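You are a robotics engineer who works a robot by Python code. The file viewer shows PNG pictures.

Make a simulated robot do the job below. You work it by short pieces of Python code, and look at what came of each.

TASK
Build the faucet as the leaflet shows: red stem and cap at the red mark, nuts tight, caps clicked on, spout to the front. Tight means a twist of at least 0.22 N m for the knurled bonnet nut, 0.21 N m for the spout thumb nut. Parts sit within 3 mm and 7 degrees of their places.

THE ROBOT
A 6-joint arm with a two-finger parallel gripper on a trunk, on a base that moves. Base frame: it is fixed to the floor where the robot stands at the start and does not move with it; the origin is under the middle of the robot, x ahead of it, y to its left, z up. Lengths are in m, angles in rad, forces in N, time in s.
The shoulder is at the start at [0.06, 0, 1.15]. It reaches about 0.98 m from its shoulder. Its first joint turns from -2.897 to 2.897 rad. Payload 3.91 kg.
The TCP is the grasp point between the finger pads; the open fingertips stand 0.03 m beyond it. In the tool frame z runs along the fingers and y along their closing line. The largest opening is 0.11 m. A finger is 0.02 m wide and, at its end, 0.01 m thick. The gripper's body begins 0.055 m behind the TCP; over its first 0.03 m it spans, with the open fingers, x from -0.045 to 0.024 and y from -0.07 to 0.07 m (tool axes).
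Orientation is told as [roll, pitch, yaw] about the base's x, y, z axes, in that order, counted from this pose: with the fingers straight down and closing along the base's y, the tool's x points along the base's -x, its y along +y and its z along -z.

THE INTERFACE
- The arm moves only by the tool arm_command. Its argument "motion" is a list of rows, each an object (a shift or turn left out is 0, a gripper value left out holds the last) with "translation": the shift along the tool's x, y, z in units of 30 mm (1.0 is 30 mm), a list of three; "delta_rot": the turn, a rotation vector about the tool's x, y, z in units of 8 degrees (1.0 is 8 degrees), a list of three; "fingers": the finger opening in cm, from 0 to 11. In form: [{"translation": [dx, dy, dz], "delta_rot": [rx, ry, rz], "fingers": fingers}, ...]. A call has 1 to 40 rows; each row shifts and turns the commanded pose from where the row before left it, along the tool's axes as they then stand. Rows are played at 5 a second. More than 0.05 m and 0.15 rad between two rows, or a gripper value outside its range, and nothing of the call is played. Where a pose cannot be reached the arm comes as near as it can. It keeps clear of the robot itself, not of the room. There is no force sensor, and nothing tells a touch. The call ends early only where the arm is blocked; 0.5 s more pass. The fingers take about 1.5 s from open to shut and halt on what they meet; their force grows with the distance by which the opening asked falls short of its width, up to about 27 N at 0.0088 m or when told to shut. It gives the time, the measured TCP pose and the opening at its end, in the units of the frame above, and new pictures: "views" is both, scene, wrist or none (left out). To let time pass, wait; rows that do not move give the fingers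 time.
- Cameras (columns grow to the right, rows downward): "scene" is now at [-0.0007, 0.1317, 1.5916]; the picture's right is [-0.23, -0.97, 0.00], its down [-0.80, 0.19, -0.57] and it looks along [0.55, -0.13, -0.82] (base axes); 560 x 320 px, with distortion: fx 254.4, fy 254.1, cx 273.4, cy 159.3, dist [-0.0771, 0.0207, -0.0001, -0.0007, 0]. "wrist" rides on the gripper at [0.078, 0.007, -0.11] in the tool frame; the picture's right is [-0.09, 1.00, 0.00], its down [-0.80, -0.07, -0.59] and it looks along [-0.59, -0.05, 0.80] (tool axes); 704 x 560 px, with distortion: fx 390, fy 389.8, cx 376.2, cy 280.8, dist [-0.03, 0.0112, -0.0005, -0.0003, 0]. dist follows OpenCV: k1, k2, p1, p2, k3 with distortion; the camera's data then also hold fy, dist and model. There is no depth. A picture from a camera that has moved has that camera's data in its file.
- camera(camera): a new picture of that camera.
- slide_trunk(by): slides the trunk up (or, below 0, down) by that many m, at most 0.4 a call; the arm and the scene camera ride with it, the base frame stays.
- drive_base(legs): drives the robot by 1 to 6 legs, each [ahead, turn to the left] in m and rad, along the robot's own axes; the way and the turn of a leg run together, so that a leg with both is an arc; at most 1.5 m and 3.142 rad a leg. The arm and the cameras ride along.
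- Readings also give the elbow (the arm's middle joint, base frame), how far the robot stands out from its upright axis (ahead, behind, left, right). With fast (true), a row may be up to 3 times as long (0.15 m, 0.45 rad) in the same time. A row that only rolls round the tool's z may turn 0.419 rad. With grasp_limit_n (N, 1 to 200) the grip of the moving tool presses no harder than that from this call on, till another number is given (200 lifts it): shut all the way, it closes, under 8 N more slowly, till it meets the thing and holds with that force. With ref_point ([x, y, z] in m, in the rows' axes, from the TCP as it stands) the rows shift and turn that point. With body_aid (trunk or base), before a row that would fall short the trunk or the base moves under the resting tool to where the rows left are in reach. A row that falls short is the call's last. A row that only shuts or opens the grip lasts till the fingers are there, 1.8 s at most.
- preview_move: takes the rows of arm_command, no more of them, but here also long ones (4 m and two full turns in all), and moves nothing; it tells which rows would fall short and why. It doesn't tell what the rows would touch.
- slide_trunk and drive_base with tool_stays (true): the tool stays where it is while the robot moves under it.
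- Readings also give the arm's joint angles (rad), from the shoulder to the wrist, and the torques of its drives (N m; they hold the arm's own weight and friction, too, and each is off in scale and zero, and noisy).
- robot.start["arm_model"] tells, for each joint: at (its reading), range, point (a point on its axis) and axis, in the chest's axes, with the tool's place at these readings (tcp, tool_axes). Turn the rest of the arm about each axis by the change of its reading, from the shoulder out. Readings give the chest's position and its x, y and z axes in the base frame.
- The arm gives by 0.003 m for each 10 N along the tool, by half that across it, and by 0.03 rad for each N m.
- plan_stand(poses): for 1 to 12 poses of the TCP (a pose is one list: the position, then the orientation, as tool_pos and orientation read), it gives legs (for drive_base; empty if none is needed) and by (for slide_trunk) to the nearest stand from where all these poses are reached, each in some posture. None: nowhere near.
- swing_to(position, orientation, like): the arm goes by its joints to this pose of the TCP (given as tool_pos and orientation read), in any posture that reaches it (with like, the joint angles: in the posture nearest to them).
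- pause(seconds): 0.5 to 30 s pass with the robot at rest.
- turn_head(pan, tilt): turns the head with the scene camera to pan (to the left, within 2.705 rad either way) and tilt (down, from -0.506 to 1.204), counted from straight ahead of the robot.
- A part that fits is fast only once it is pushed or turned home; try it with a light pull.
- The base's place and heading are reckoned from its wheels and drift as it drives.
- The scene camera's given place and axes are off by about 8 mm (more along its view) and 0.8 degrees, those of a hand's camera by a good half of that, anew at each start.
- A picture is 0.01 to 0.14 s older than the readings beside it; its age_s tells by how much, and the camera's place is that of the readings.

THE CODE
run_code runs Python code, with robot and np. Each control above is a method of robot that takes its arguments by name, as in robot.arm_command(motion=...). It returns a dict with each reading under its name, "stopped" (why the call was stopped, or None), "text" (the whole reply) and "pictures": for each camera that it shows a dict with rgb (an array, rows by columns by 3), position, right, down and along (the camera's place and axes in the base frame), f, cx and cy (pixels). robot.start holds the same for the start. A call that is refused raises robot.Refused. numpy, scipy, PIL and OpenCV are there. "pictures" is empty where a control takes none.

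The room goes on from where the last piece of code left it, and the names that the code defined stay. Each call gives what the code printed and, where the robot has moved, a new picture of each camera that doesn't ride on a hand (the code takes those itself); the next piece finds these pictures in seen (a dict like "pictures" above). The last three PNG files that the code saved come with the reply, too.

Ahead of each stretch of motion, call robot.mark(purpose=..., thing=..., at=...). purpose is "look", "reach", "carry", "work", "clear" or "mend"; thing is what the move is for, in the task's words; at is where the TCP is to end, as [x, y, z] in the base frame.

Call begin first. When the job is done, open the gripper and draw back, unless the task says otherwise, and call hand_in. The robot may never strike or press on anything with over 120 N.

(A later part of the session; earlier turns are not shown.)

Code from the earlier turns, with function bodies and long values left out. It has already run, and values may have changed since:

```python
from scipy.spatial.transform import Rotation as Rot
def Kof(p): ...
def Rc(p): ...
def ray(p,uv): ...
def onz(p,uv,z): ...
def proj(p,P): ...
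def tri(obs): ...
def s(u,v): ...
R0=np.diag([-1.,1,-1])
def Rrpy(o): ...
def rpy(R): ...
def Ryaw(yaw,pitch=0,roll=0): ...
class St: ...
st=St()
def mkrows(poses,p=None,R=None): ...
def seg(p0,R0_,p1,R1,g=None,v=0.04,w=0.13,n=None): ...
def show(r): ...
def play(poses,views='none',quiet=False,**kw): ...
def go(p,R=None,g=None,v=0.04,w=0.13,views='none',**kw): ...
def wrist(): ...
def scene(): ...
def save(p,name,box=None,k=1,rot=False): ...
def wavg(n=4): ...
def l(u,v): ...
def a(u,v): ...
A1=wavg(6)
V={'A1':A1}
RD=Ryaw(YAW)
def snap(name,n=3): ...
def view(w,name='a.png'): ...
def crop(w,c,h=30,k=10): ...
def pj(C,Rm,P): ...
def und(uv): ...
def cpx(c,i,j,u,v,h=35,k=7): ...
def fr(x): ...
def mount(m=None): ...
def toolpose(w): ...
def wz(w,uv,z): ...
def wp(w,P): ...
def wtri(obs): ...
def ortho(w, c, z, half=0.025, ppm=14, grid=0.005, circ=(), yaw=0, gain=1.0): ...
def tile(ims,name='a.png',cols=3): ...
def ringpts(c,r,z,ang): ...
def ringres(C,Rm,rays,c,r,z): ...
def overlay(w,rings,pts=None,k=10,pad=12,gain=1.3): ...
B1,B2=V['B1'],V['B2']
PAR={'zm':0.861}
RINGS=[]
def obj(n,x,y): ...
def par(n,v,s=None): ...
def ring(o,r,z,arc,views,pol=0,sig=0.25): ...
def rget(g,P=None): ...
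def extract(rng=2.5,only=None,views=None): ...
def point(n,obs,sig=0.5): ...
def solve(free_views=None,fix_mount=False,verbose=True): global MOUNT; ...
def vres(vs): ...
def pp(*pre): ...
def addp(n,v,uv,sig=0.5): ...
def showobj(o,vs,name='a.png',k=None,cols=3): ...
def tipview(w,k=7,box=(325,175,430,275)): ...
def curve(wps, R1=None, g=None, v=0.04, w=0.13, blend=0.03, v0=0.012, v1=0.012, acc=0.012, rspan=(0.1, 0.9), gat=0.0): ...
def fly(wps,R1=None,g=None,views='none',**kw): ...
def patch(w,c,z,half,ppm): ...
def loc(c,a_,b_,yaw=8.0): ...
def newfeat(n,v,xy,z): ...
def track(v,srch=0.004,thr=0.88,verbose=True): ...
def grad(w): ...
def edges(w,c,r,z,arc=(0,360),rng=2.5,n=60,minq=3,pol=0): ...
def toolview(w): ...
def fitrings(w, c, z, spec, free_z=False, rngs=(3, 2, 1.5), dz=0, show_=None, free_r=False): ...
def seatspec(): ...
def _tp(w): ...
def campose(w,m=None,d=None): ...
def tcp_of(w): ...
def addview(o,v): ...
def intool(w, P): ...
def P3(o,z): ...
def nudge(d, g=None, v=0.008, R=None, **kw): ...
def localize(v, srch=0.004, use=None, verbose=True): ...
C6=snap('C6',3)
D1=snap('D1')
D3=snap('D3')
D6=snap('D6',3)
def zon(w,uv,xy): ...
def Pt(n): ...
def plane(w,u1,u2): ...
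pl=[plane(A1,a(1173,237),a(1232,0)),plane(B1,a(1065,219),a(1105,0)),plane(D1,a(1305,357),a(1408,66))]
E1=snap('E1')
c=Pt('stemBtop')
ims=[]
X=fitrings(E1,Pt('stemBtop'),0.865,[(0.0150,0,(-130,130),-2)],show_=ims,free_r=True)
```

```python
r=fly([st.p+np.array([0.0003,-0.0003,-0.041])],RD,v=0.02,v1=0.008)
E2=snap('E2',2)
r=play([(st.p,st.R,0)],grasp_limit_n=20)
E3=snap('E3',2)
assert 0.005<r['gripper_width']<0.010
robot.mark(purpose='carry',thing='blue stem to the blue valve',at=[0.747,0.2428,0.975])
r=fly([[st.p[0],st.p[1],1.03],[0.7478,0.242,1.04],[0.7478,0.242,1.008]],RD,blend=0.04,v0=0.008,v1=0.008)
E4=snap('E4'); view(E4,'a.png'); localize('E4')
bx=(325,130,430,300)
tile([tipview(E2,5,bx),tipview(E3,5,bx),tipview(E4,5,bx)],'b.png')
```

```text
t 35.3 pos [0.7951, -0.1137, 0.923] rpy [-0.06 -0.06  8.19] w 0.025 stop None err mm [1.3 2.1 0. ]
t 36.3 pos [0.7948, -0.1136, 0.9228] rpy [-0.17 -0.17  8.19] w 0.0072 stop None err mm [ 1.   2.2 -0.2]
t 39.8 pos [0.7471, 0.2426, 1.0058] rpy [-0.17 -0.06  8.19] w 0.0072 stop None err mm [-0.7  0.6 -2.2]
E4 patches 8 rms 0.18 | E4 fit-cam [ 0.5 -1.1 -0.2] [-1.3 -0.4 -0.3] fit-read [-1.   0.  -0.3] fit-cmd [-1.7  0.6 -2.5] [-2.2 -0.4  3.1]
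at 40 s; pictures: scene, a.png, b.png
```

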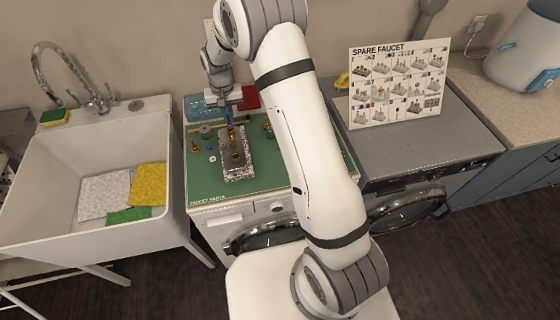

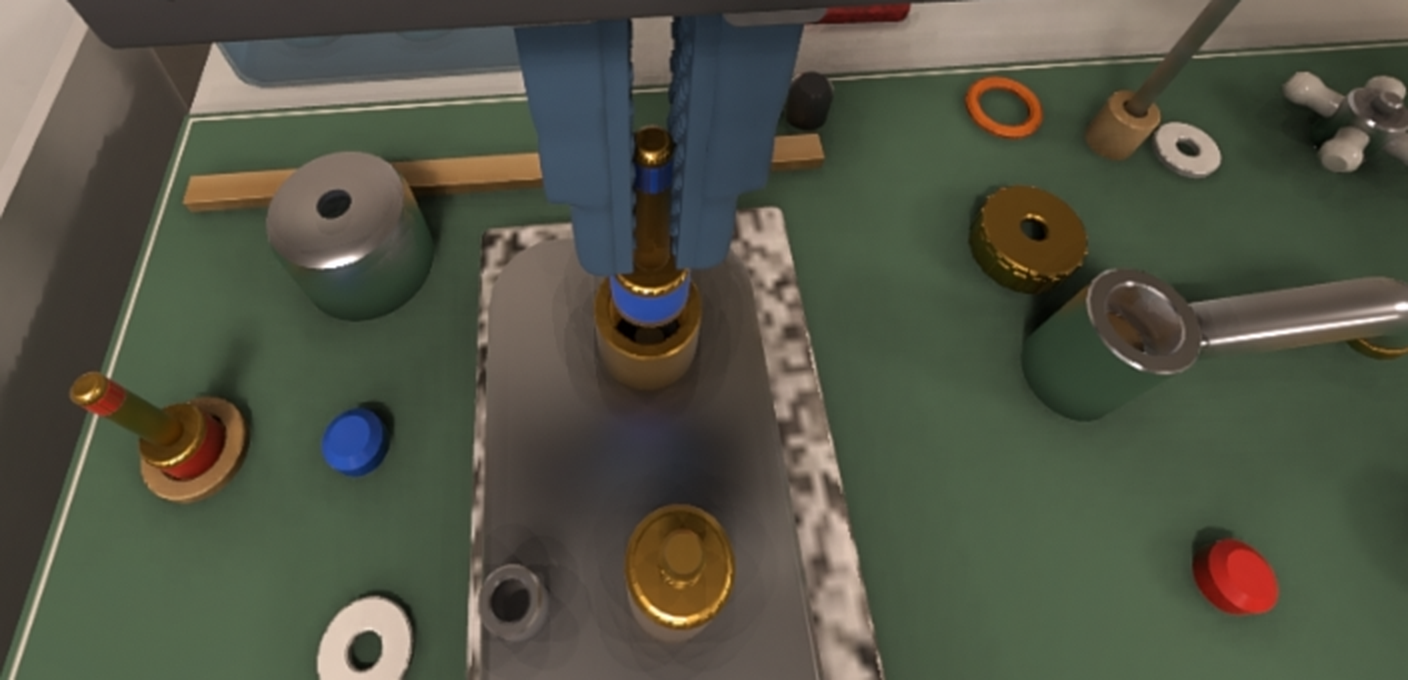

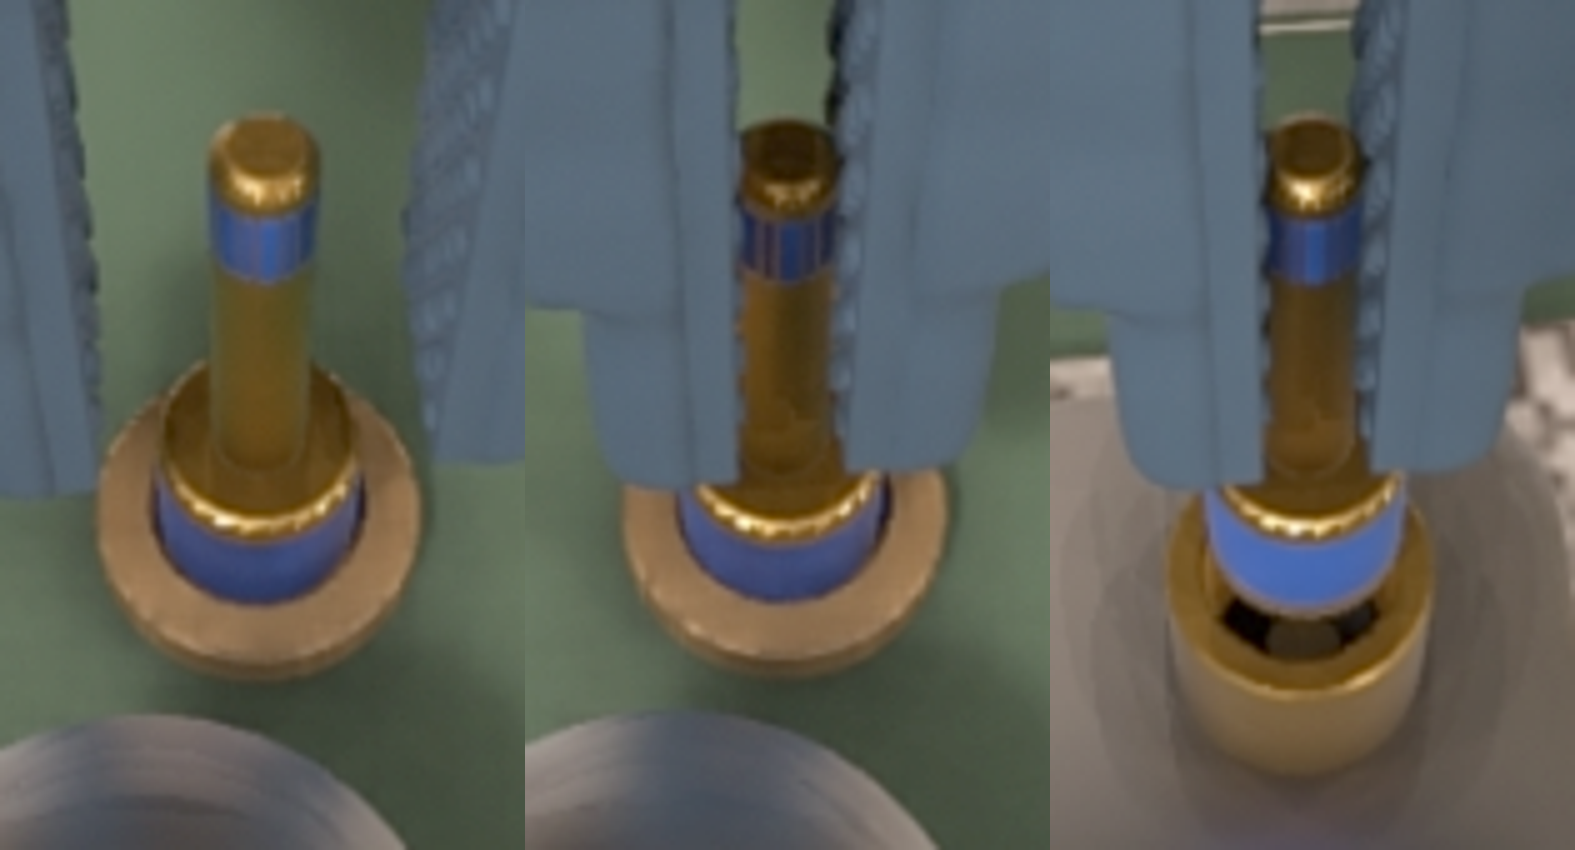

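```python
T=toolview(E4); ims=[]
print(fitrings(T,(0,0),-0.0595,[(0.0087,0,(-75,75),0)],show_=ims,free_r=False))
print(fitrings(T,(0,0),-0.0595,[(0.0087,0,(-75,75),0)],show_=ims,free_r=True))
print('top',fitrings(toolview(E2),(0,0),-0.001,[(0.004,0,(95,265),-2)],show_=ims))
print('holder',fitrings(toolview(E2),(0,0),-0.0575,[(0.0157,0,(-130,130),-2)],show_=ims))
print('bore',intool(E4,P3('vB','zv')))
X,e,n=fitrings(E4,P3('vB','zv'),PAR['zv'],[(PAR['v.ri'],0,(-50,50),1)],show_=ims); print(X,e,n,intool(E4,X))
ims.append(overlay(T,[((-0.001,0),0.0087,-0.0595),((-0.001,0),0.0087,-0.042),((-0.001,0),0.004,-0.001)],k=4))
tile(ims,'a.png')
```

```text
(array([-0.0007, -0.0001, -0.0595]), 0.21, 30)
(array([-0.0008, -0.0001, -0.0595, -0.0001]), 0.21, 30)
top (array([ 0.0007, -0.0006, -0.001 ]), 0.43, 34)
holder (array([-0.0002, -0.0005, -0.0575]), 0.59, 52)
bore [  0.98   0.2  -72.35]
[0.7469 0.2428 0.9332] 0.29 20 [  0.78   0.25 -72.35]
at 40 s; pictures: a.png
```

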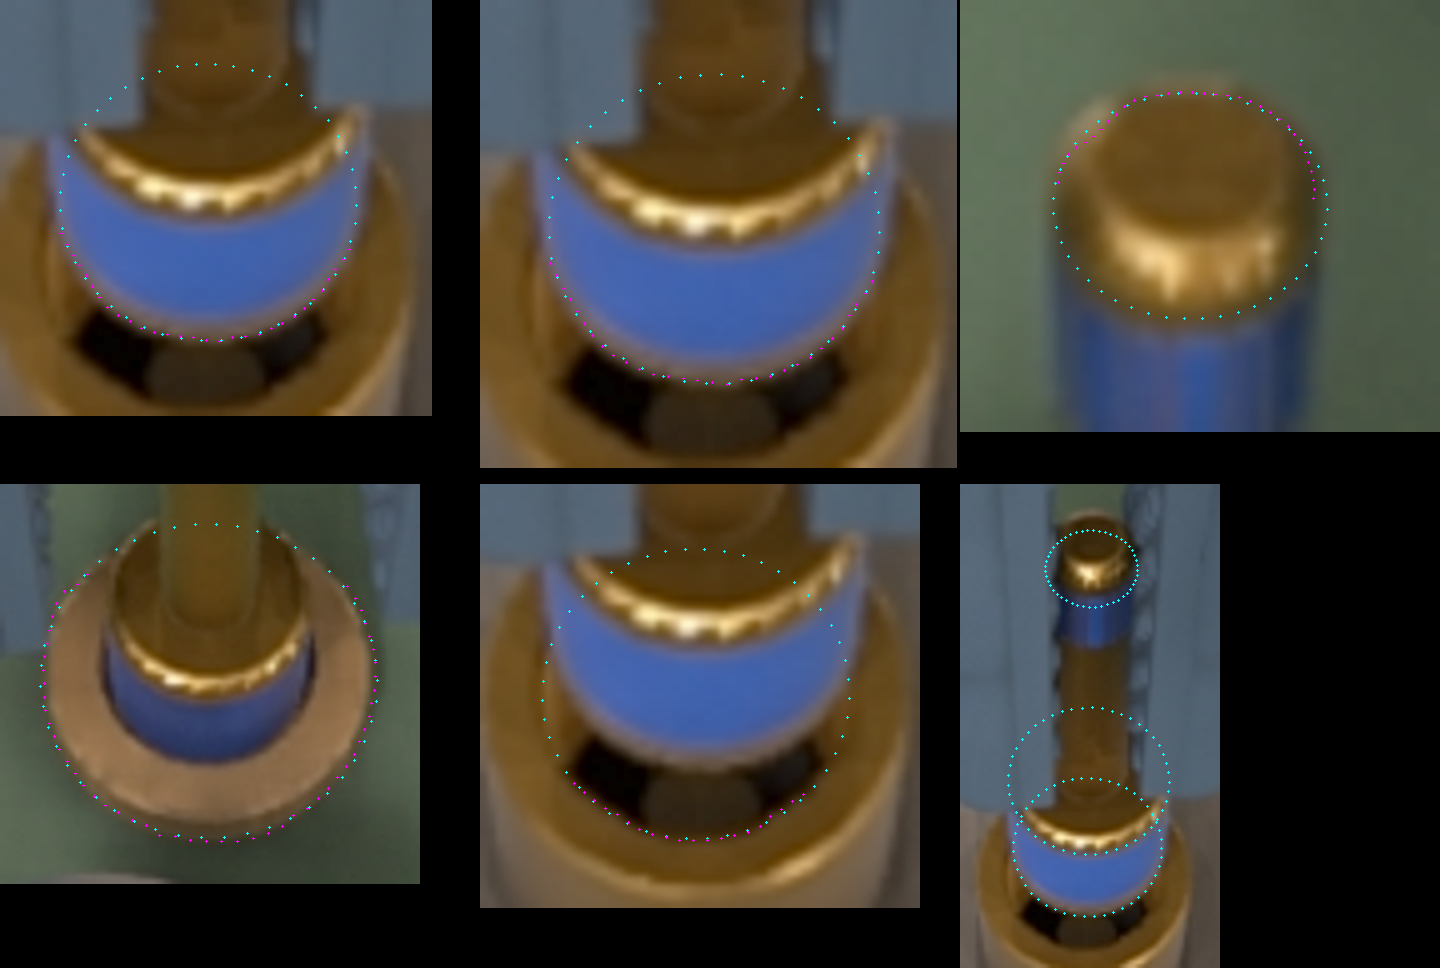

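```python
for w,o in ((D6,'vB'),(C6,'vR')):
    c=P3(o,'zv'); X,e,n=fitrings(w,wz(w,wp(w,[c[0],c[1],0.913])[0],0.913),0.913,[(0.0038,0,(0,360),0)],rngs=(4,3,2)); print(o,'washer hole',zon(w,wp(w,X)[0],c),e)
r=nudge([1.3,0.3,-10.5],v=0.006)
E5=snap('E5',2); localize('E5'); print('bore',intool(E5,P3('vB','zv')))
tile([overlay(E5,[(P3('vB','zv'),PAR['v.r'],PAR['zv']),(P3('vB','zv'),PAR['v.ri'],PAR['zv'])],k=9,pad=10)],'a.png')
```

```text
vB washer hole [0.7472 0.2423 0.9131] 0.5
vR washer hole [0.6284 0.2245 0.906 ] 0.18
t 40.5 pos [0.7475, 0.2436, 0.9961] rpy [-0.17 -0.06  8.19] w 0.0072 stop None err mm [-1.5  1.1 -1.4]
E5 patches 8 rms 0.26 | E5 fit-cam [-0.4 -2.2  0.1] [-1.9 -0.1 -1.6] fit-read [ 0.1 -0.1 -0.4] fit-cmd [-1.5  1.  -1.8] [-2.3 -1.   3.6]
bore [ -0.63  -0.49 -62.59]
at 40 s; pictures: scene, a.png
```

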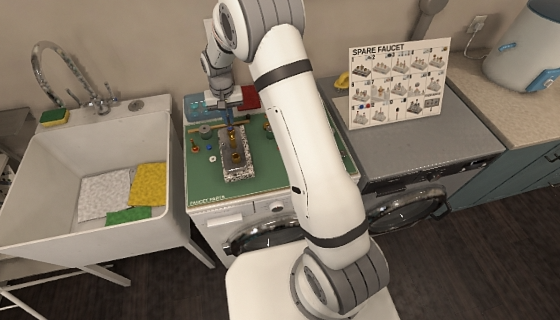

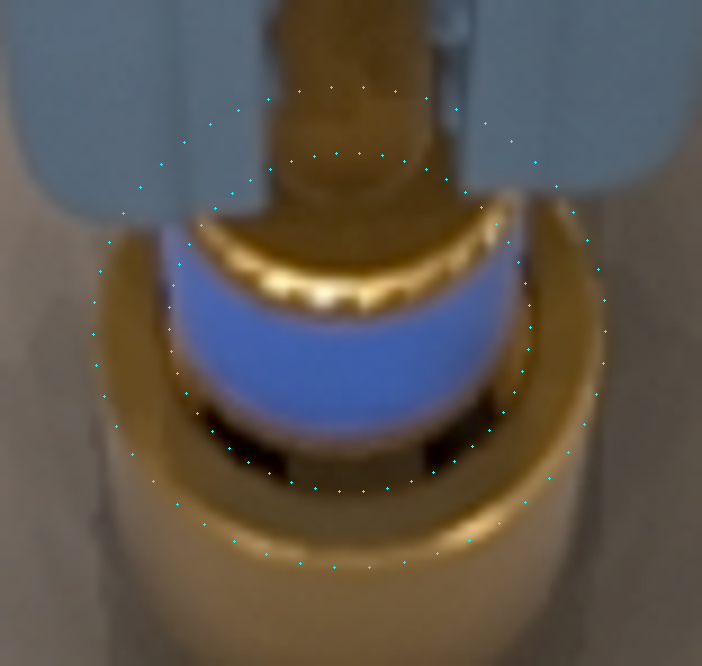

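```python
AM=robot.start['arm_model']
def fk(r):
    q=np.array(r['joint angles'])-np.array(AM['at']); Rr=np.eye(3); t=np.zeros(3); ax=[];pt=[]
    for i in range(7):
        a_=Rr@np.array(AM['axis'][i]); p_=Rr@np.array(AM['point'][i])+t; ax.append(a_); pt.append(p_)
        Q=Rot.from_rotvec(a_*q[i]).as_matrix(); Rr=Q@Rr; t=Q@(t-p_)+p_
    tcp=Rr@np.array(AM['tcp'])+t; Ch=np.array(r['chest axes']).T
    J=np.array([np.r_[Ch@np.cross(a_,tcp-p_),Ch@a_] for a_,p_ in zip(ax,pt)])
    return Ch@tcp+np.array(r['chest position']),J
def force(r,r0):
    # force the tool puts on the world (N), from the change of the drive torques
    J=fk(r)[1]; dt=np.array(r['joint torques'])-np.array(r0['joint torques']); k=[0,1,3,4,5]; wt=np.array([1,1,1,3,3.])
    F=np.linalg.lstsq(J[k,:3]*wt[:,None],dt[k]*wt,rcond=None)[0]
    return F.round(1),dt.round(2)
r0=st.last
robot.mark(purpose='work',thing='blue stem',at=[0.747,0.2428,0.974])
r=nudge([-0.15,-0.35,-18.5],v=0.005); print(force(r,r0)); E6=snap('E6',2); localize('E6')
r=nudge([0,0,-4],v=0.002); print(force(r,r0)); E7=snap('E7',2); localize('E7')
print(tcp_of(E6)[0],tcp_of(E7)[0])
tile([tipview(V[v],5,bx) for v in ('E5','E6','E7')],'a.png')
```

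```text
t 41.6 pos [0.7484, 0.243, 0.977] rpy [-0.06 -0.06  8.19] w 0.0072 stop None err mm [-0.5  0.9 -2. ]
(array([0.1, 0.4, 0. ]), array([-0.33, -0.07, -0.01, -0.11, -0.01, -0.05,  0.05]))
E6 patches 8 rms 0.24 | E6 fit-cam [-0.  -0.5  0.5] [-0.5 -0.4 -0.5] fit-read [-0.6 -0.5  0.5] fit-cmd [-1.2  0.4 -1.5] [-1.1 -0.6  3.3]
t 42.2 pos [0.7477, 0.2423, 0.9765] rpy [-0.06 -0.06  8.19] w 0.0072 stop None err mm [-1.2  0.2  1.5]
(array([ 1.2,  0.6, -5.2]), array([-0.03,  2.67,  0.05,  1.11,  0.01, -0.31, -0.02]))
E7 patches 8 rms 0.24 | E7 fit-cam [ 1.4  0.3 -0.2] [ 0.3 -0.6 -0.3] fit-read [ 0.2  0.7 -0.7] fit-cmd [-1.1  0.9  0.8] [-0.4 -1.   3.2]
[0.7478 0.2425 0.9775] [0.7479 0.243  0.9758]
at 42 s; pictures: scene, a.png
```

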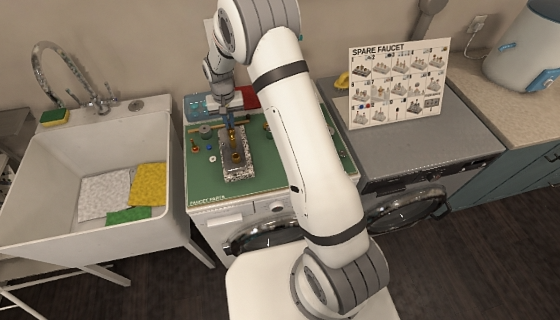

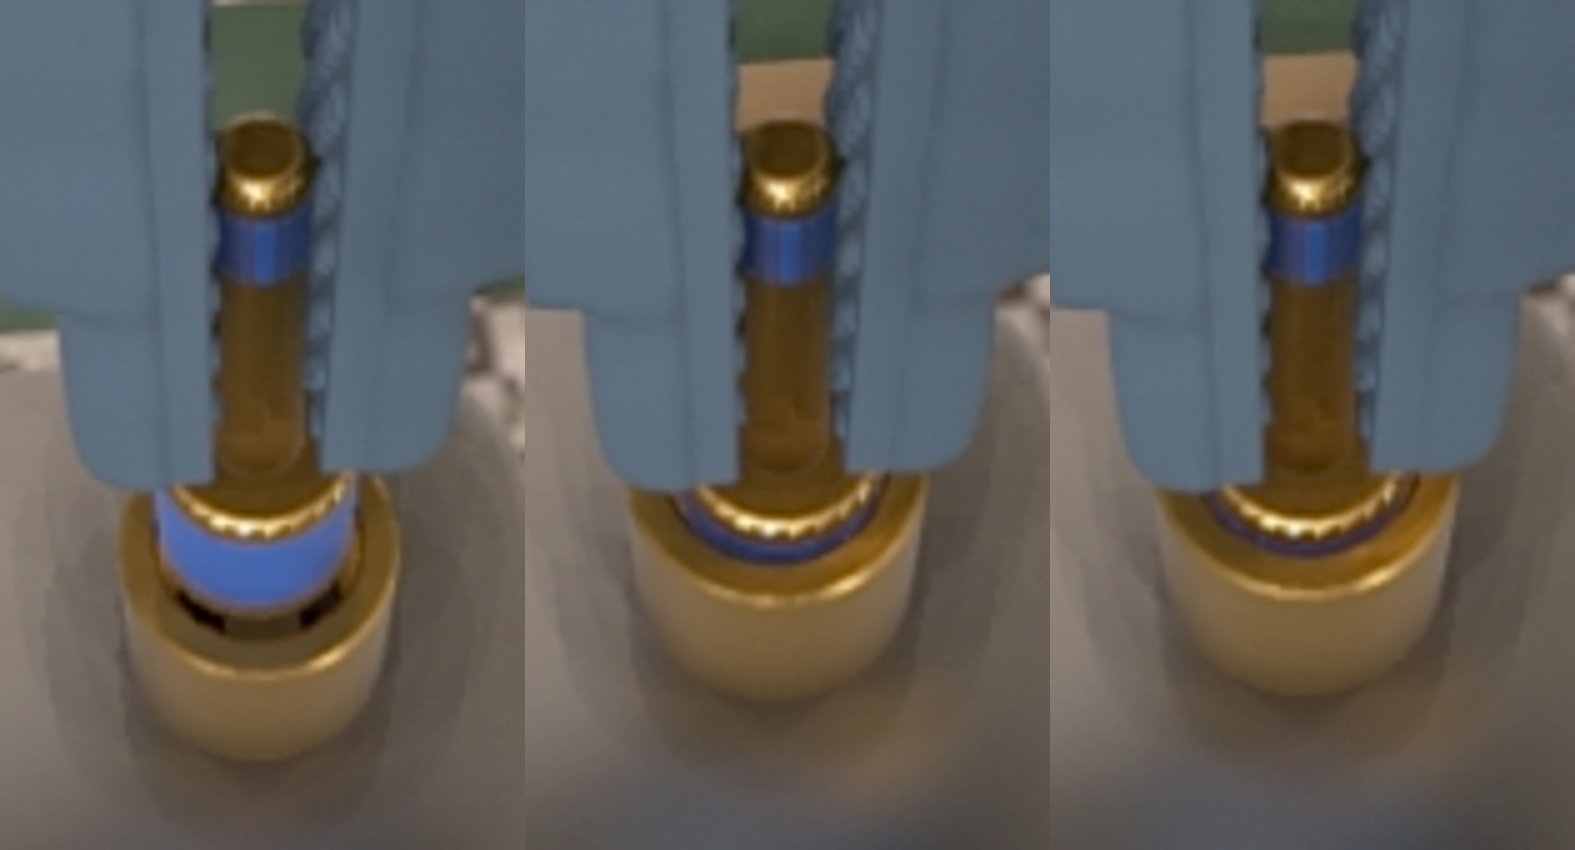

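```python
r=nudge([0,0,-2.5],v=0.002); print(force(r,r0)); E8=snap('E8',2); localize('E8'); print(tcp_of(E8)[0])
robot.mark(purpose='clear',thing='blue stem',at=[0.747,0.243,1.025])
r=play([(st.p+np.array([0,0,0.003]),st.R,None),(st.p+np.array([0,0,0.003]),st.R,2.4)])
E9=snap('E9',2)
robot.mark(purpose='reach',thing='red stem',at=[0.721,0.379,0.922])
c=Pt('stemRtop')
r=fly([[st.p[0],st.p[1],1.04],[c[0]+0.0005,c[1]-0.0007,1.02],[c[0]+0.0005,c[1]-0.0007,0.964]],RD,blend=0.025,v1=0.008)
F1=snap('F1'); view(F1,'a.png'); localize('F1')
tile([tipview(E8,5,bx),tipview(E9,5,bx),overlay(F1,[(c,0.004,0.922),(c,0.004,0.881),(c,0.0087,0.881),(c,0.0087,0.866),(c,0.0157,0.865)],k=7,pad=8)],'b.png')
```

```text
t 42.8 pos [0.7477, 0.2423, 0.9765] rpy [-0.06 -0.17  8.19] w 0.0072 stop None err mm [-1.2  0.2  4. ]
(array([  1.8,   1. , -10.1]), array([-0.21,  5.34,  0.02,  2.15, -0.01, -0.45,  0.03]))
E8 patches 8 rms 0.23 | E8 fit-cam [ 1.4  0.3 -0.3] [ 0.4 -1.2 -0.2] fit-read [ 0.1  0.7 -0.7] fit-cmd [-1.1  0.9  3.3] [-0.2 -2.3  3.3]
[0.7478 0.243  0.9758]
t 43.5 pos [0.7491, 0.2436, 0.9743] rpy [-0.17 -0.06  8.19] w 0.024 stop None err mm [ 0.2  1.5 -1.2]
t 45.6 pos [0.7208, 0.3791, 0.9628] rpy [-0.17 -0.06  8.19] w 0.024 stop None err mm [-0.7  0.4 -1.2]
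F1 patches 0 rms None | F1 fit-cam [0.3 0.1 0.3] [-1.1  0.4  0.4] fit-read [-0.3 -0.1 -0.3] fit-cmd [-1.   0.3 -1.5] [-1.7 -1.8  3. ]
at 46 s; pictures: scene, a.png, b.png
```

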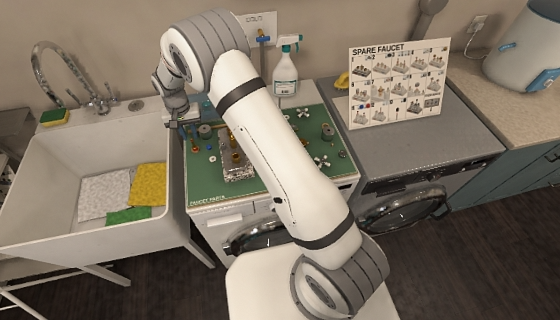

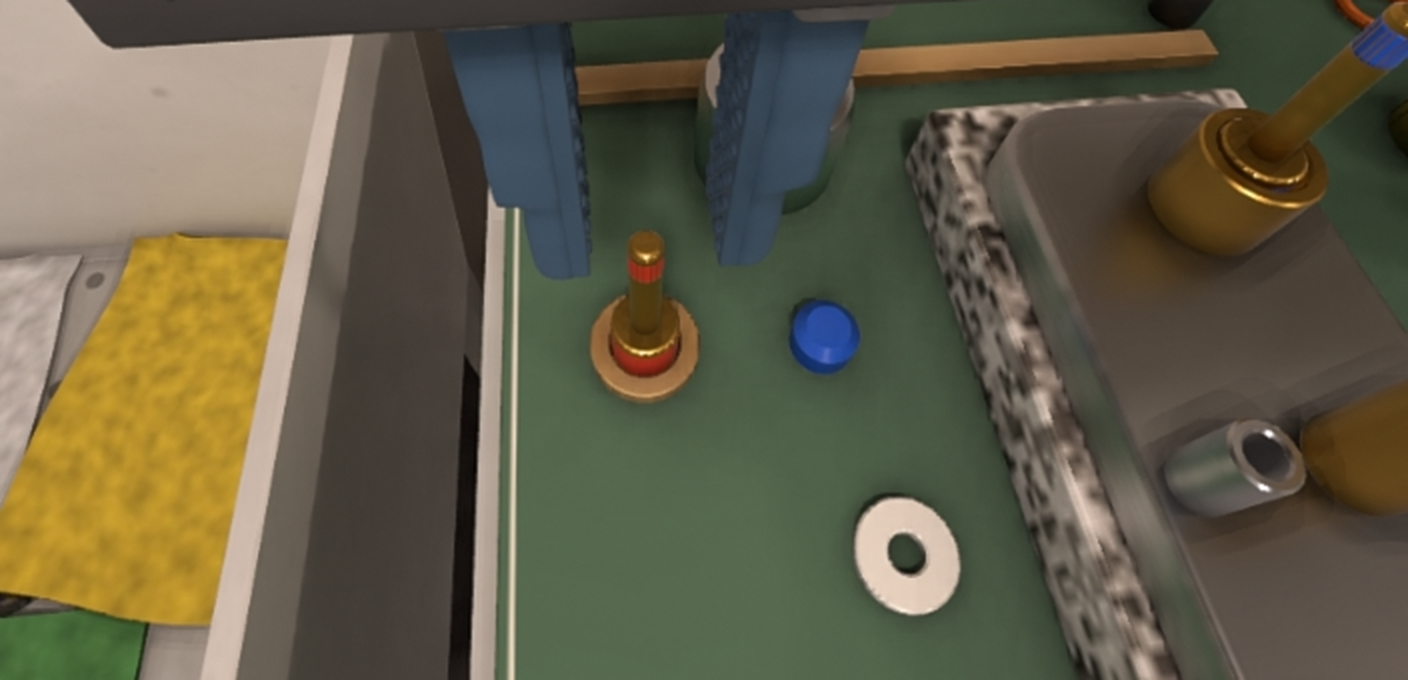

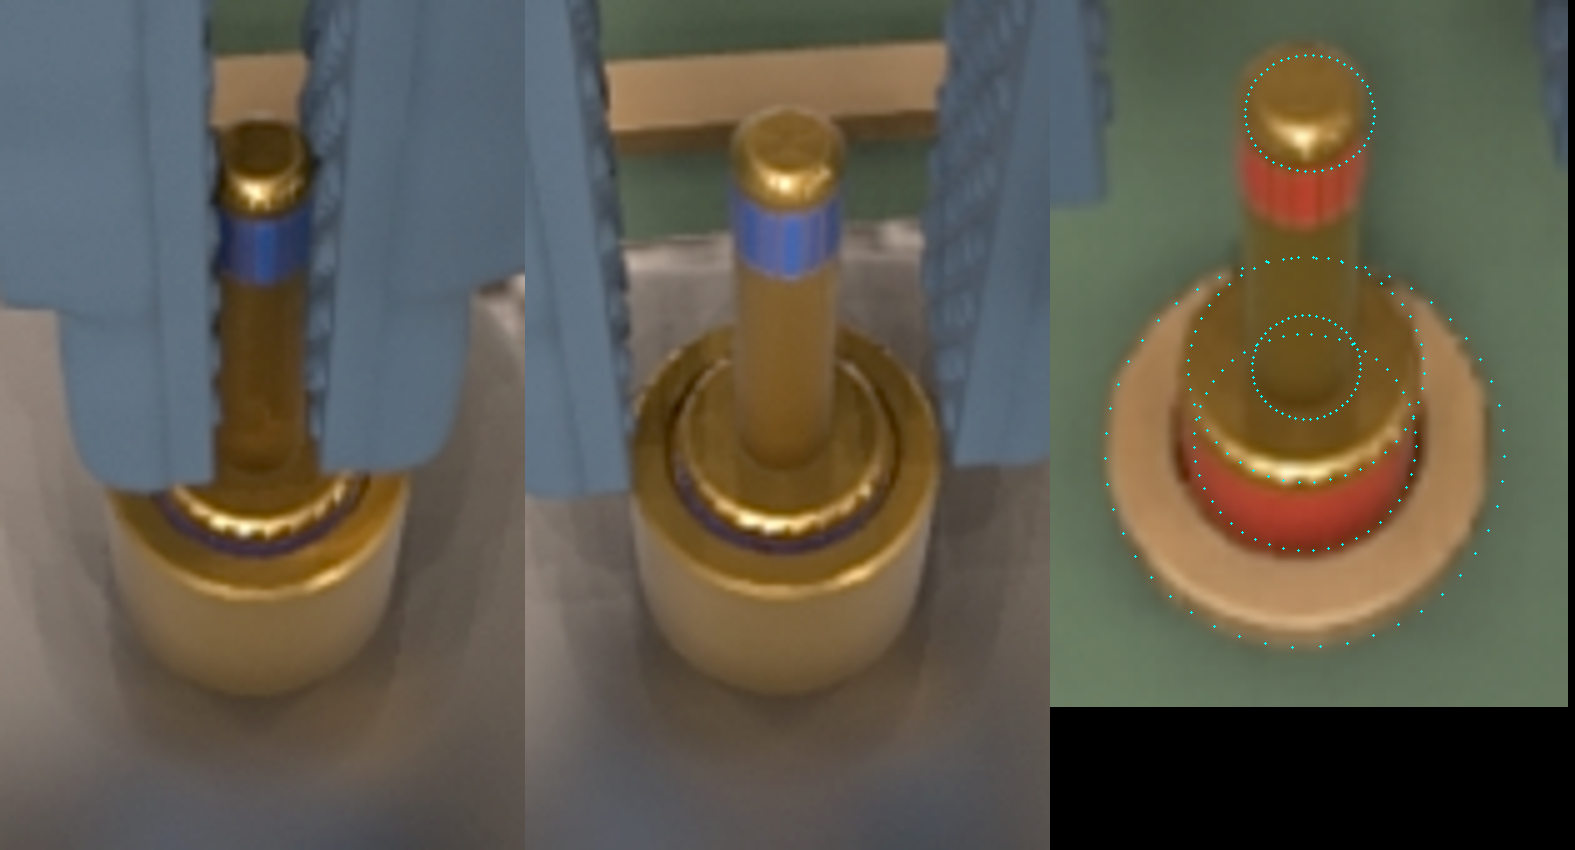

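```python
addp('stemRtop','F1',a(646,246),0.7); addp('ww1p','F1',a(906,553)); addp('capB','F1',a(827,324)); addp('sock','F1',a(1268,456),0.8)
solve(); pp('zm','stemR','ww1','capB','sock'); vres(['F1'])
d=intool(F1,Pt('stemRtop')); print(d)
X=fitrings(F1,Pt('stemRtop'),0.865,[(0.0154,0,(-130,130),-2)]); d2=intool(F1,X[0]); print(X,d2)
dd=(d+d2)/2; assert np.abs(dd[:2]).max()<3
r=fly([st.p+st.R@R0@np.array([dd[0],dd[1],-41])/1e3],RD,v=0.02,v1=0.008)
F2=snap('F2',2)
r=play([(st.p,st.R,0)],grasp_limit_n=20)
assert 0.005<r['gripper_width']<0.010
robot.mark(purpose='carry',thing='red stem to the red valve',at=[0.6284,0.2244,0.976])
r=fly([[st.p[0],st.p[1],1.0],[0.63,0.27,1.03],[0.6298,0.2238,1.03],[0.6298,0.2238,1.001]],RD,blend=0.03,v0=0.008,v1=0.006)
F4=snap('F4'); view(F4,'a.png'); localize('F4'); ims=[]
print('stem end',fitrings(toolview(F4),(0,0),-0.0595,[(0.0087,0,(-75,75),0)],show_=ims))
print('bore',intool(F4,P3('vR','zv')))
tile([tipview(F2,5,bx),tipview(F4,5,bx)]+ims,'b.png')
```

```text
chi2 471.5 n 1774 mount [-0.9051  0.8587 -1.7282 -0.1878 -8.5438 -5.5406] +- [0.36 0.22 0.46 1.52 1.25 0.89] F [0.9083 9.2953]
zm 862.22±0.59, ww1p.X 673.16±0.41, ww1p.Y 314.40±0.31, ww1p.Z 864.57±0.71, capB.X 725.01±0.47, capB.Y 330.49±0.34, capB.Z 872.47±0.76, stemRtop.X 720.93±0.46, stemRtop.Y 379.62±0.45, stemRtop.Z 923.59±0.74, sock.X 682.21±0.38, sock.Y 267.21±0.26, sock.Z 931.02±0.65
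F1 fit-cam [ 0.1 -0.1  0.2] [-1.1  0.7  0.1] fit-read [-0.5 -0.2 -0.5] fit-cmd [-1.2  0.2 -1.7] [-1.7 -1.4  2.7]
[  0.7    0.73 -38.76]
(array([0.7206, 0.3798, 0.865 ]), 0.39, 52) [  0.31   1.04 -97.35]
t 46.5 pos [0.7205, 0.3804, 0.9206] rpy [-0.17 -0.17  8.19] w 0.024 stop None err mm [-1.4  0.8 -2.4]
t 47.7 pos [0.72, 0.3806, 0.9207] rpy [-0.17 -0.06  8.19] w 0.0073 stop None err mm [-1.9  1.  -2.3]
t 50.2 pos [0.628, 0.2242, 0.9992] rpy [-0.17 -0.06  8.19] w 0.0073 stop None err mm [-1.8  0.4 -1.8]
F4 patches 13 rms 0.33 | F4 fit-cam [-0.   1.1  0.8] [-0.8  0.2  0.2] fit-read [-0.4 -0.1  0.5] fit-cmd [-2.2  0.3 -1.3] [-1.6 -1.5  4. ]
stem end (array([ 0.0015, -0.0001, -0.0595]), 0.28, 30)
bore [  0.71   0.45 -66.61]
at 50 s; pictures: scene, a.png, b.png
```

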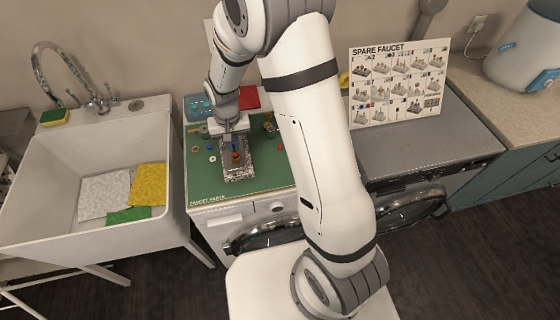

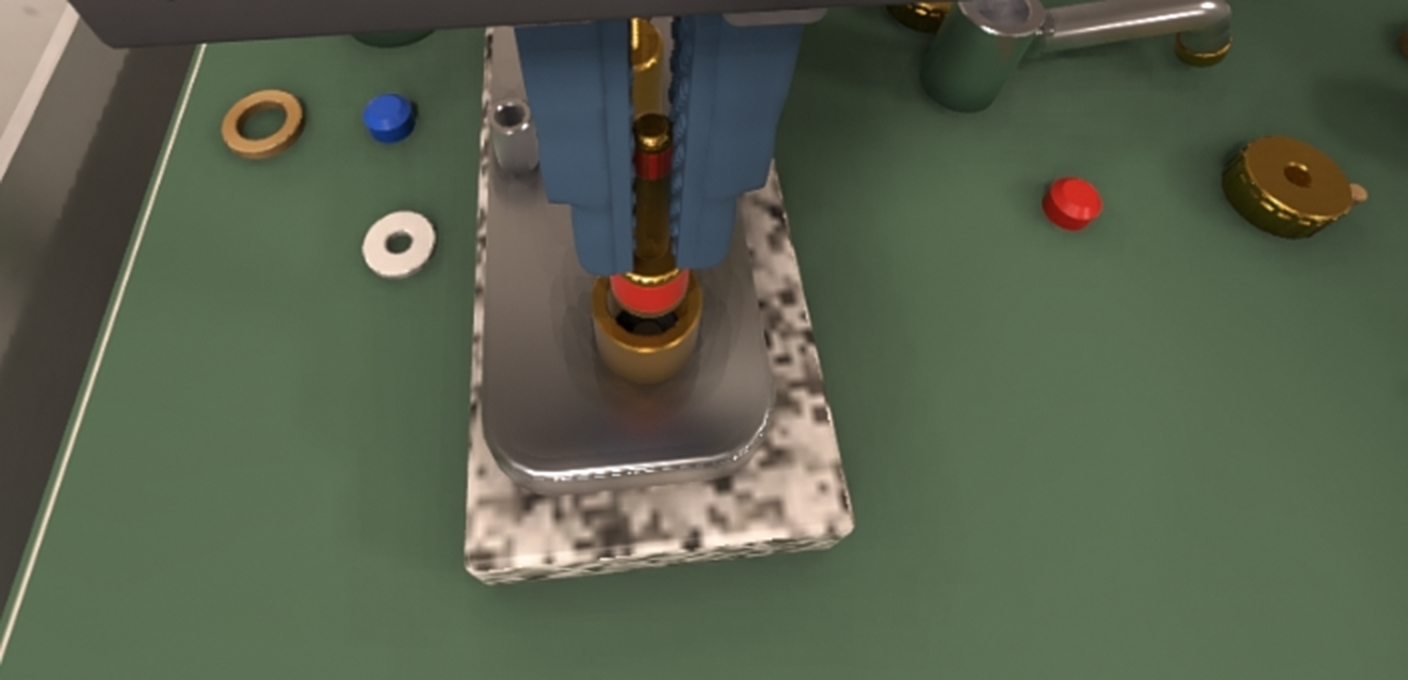

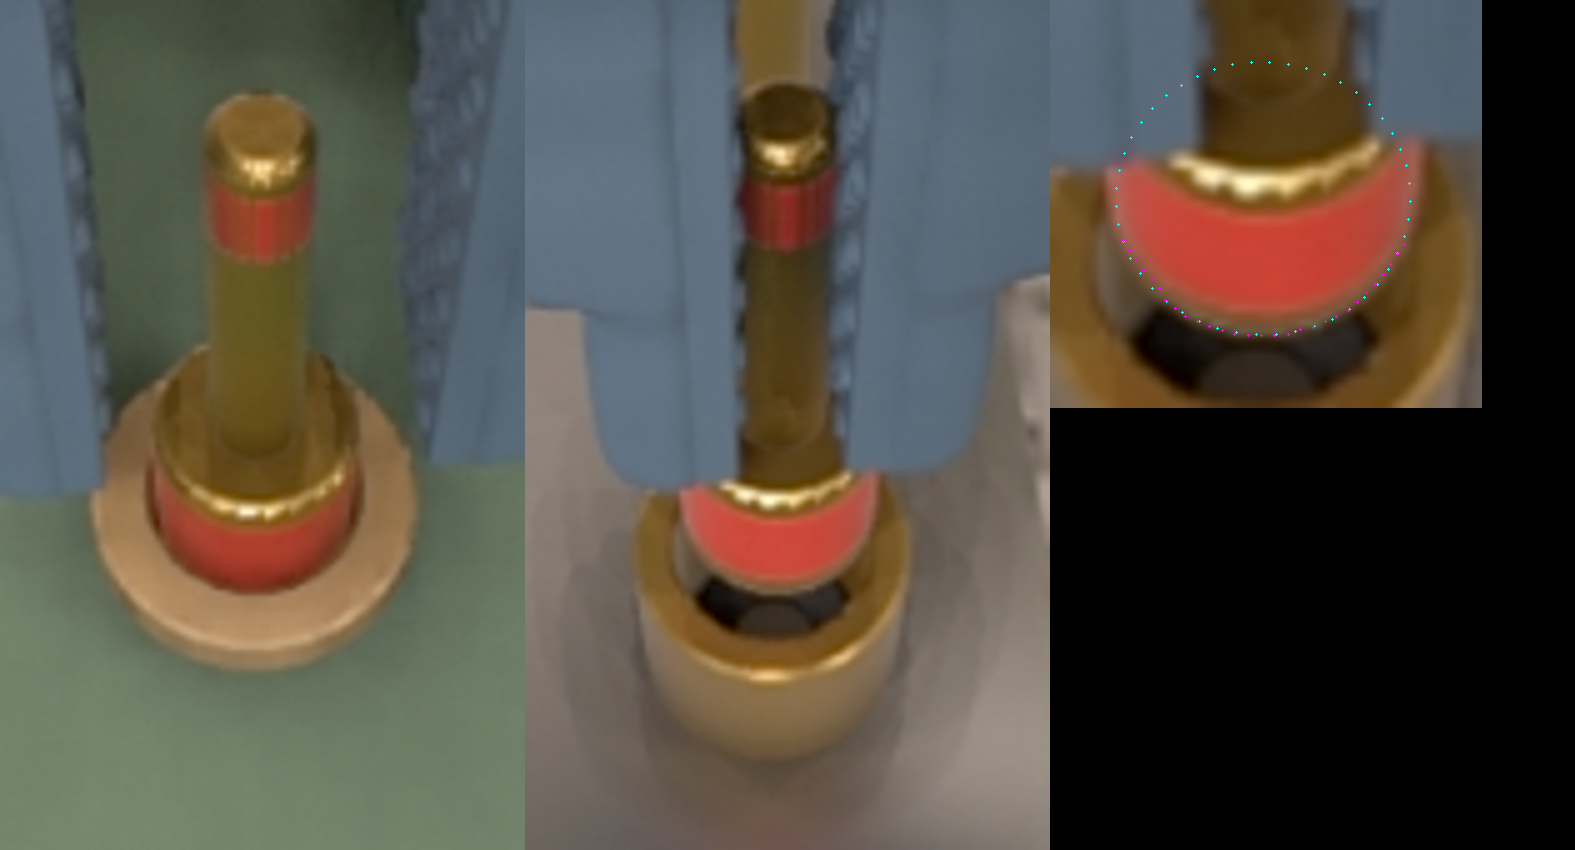

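```python
def off(d): return st.R@R0@np.array(d,float)/1e3
r0=st.last
p1=st.p+off([-0.4,0.5,-5]); p2=p1+np.array([0,0,-0.019])
r=play(seg(st.p,st.R,p1,st.R,n=1)+seg(p1,st.R,p2,st.R,n=4)); print(force(r,r0))
assert force(r,r0)[0][2]>-8
robot.mark(purpose='work',thing='red stem',at=[0.6284,0.2244,0.9745])
r=nudge([0,0,-5.5],v=0.003); print(force(r,r0)); F5=snap('F5',2); localize('F5'); print(tcp_of(F5)[0])
tile([tipview(F5,6,bx)],'a.png')
```

```text
t 51.5 pos [0.6281, 0.2257, 0.9758] rpy [-0.06 -0.06  8.19] w 0.0073 stop None err mm [-1.2  1.5 -1.2]
(array([-0.2,  0.5, -0.3]), array([-0.52, -0.11, -0.08,  0.58, -0.07, -0.13,  0.09]))
t 52.1 pos [0.6281, 0.2244, 0.9731] rpy [-0.06 -0.17  8.19] w 0.0073 stop None err mm [-1.2  0.2  1.6]
(array([ 0.5,  0.9, -9.1]), array([-0.34,  3.85,  0.  ,  1.97,  0.01, -0.26,  0.07]))
F5 patches 13 rms 0.61 | F5 fit-cam [ 0.8 -0.2  0.2] [-0.5  0.1  0.8] fit-read [-0.3  0.1  0.8] fit-cmd [-1.6  0.3  2.4] [-0.2 -3.2  4. ]
[0.6278 0.2245 0.9739]
at 52 s; pictures: scene, a.png
```

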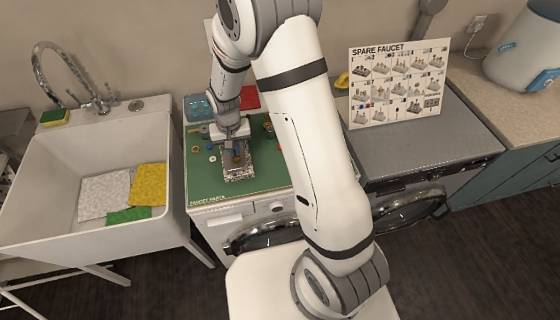

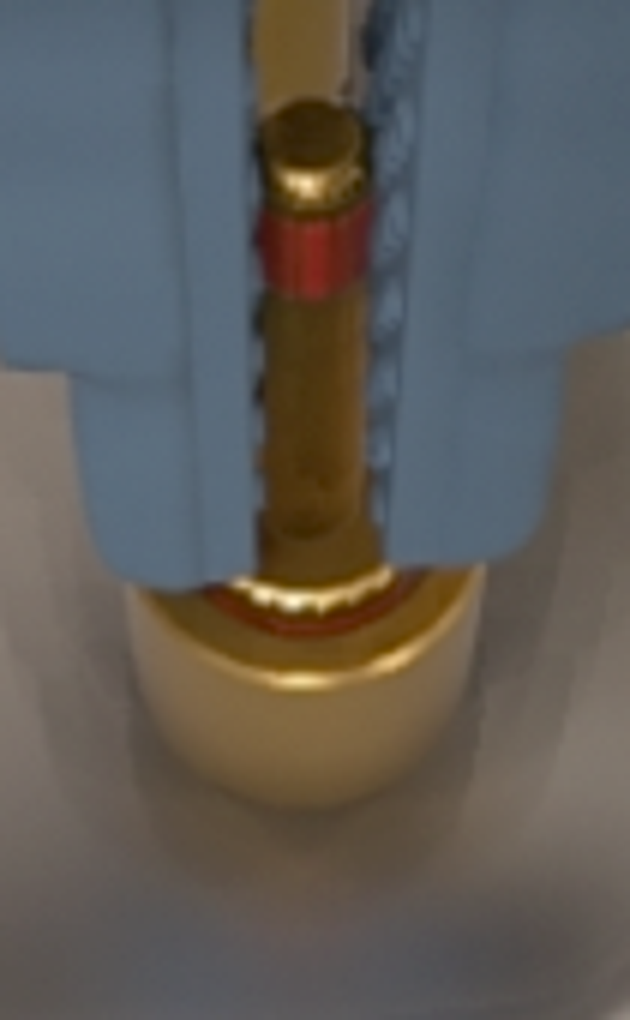

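```python
robot.mark(purpose='clear',thing='red stem',at=[0.629,0.224,1.02])
r=play([(st.p+np.array([0,0,0.003]),st.R,None),(st.p+np.array([0,0,0.003]),st.R,3.4)])
F6=snap('F6',2); localize('F6')
c=Pt('ww1p'); RS=Ryaw(-82)
robot.mark(purpose='reach',thing='white washer',at=[c[0],c[1],0.893])
r=fly([[st.p[0],st.p[1],1.035],[c[0]+0.001,c[1]-0.0005,1.025],[c[0]+0.001,c[1]-0.0005,0.918]],RS,blend=0.025,v1=0.008,rspan=(0.18,0.85),w=0.14)
G1=snap('G1'); view(G1,'a.png'); localize('G1')
tile([tipview(F6,5,bx),overlay(G1,[(c,0.012,0.865),(c,0.0047,0.865)],k=9,pad=14)],'b.png'); print(r['text'])
```

```text
t 53.0 pos [0.6284, 0.2244, 0.9723] rpy [-0.17 -0.17  8.19] w 0.0343 stop None err mm [-0.9  0.2 -2.2]
F6 patches 10 rms 0.28 | F6 fit-cam [-0.2  0.4 -0.1] [-0.5 -1.   0.8] fit-read [-0.1  0.4  0.7] fit-cmd [-1.   0.6 -1.5] [-1.7 -2.   3.2]
t 56.6 pos [0.673, 0.3144, 0.9162] rpy [  0.34  -0.46 -81.88] w 0.0343 stop None err mm [-1.2  0.5 -1.8]
G1 patches 0 rms None | G1 fit-cam [-0.5 -0.7  0.3] [ 0.1  0.  -0.2] fit-read [ 0.5  0.7 -0.3] fit-cmd [-0.7  1.2 -2.1] [-7.2 -7.1  2.4]
clock: 56.6
tool_pos: [0.673, 0.3144, 0.9162]
orientation: [0.006, -0.008, -1.429]
gripper_width: 0.0343
joint angles: [-0.449, 0.773, 0.0, 1.789, -0.016, 0.578, 2.032]
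joint torques: [0.19, -21.81, 0.72, -6.18, -0.19, -0.13, 0.04]
elbow: [0.478, 0.1858, 1.4105]
joints allow a turn about the tool's z of: [0.873, -4.887]
trunk travel left (down, up): [-0.575, 0.035]
robot x, y, heading: [0.1619, 0.008, 0.135]
stands out: [0.606, 0.26, 0.337, 0.263]
chest position: [0.1633, 0.0066, 1.1499]
chest axes: [[0.9902, 0.1397, -0.0002], [-0.1397, 0.9902, -0.0001], [0.0002, 0.0001, 1.0]]
head pan, tilt: [-0.237, 0.963]
at 57 s; pictures: scene, a.png, b.png
```

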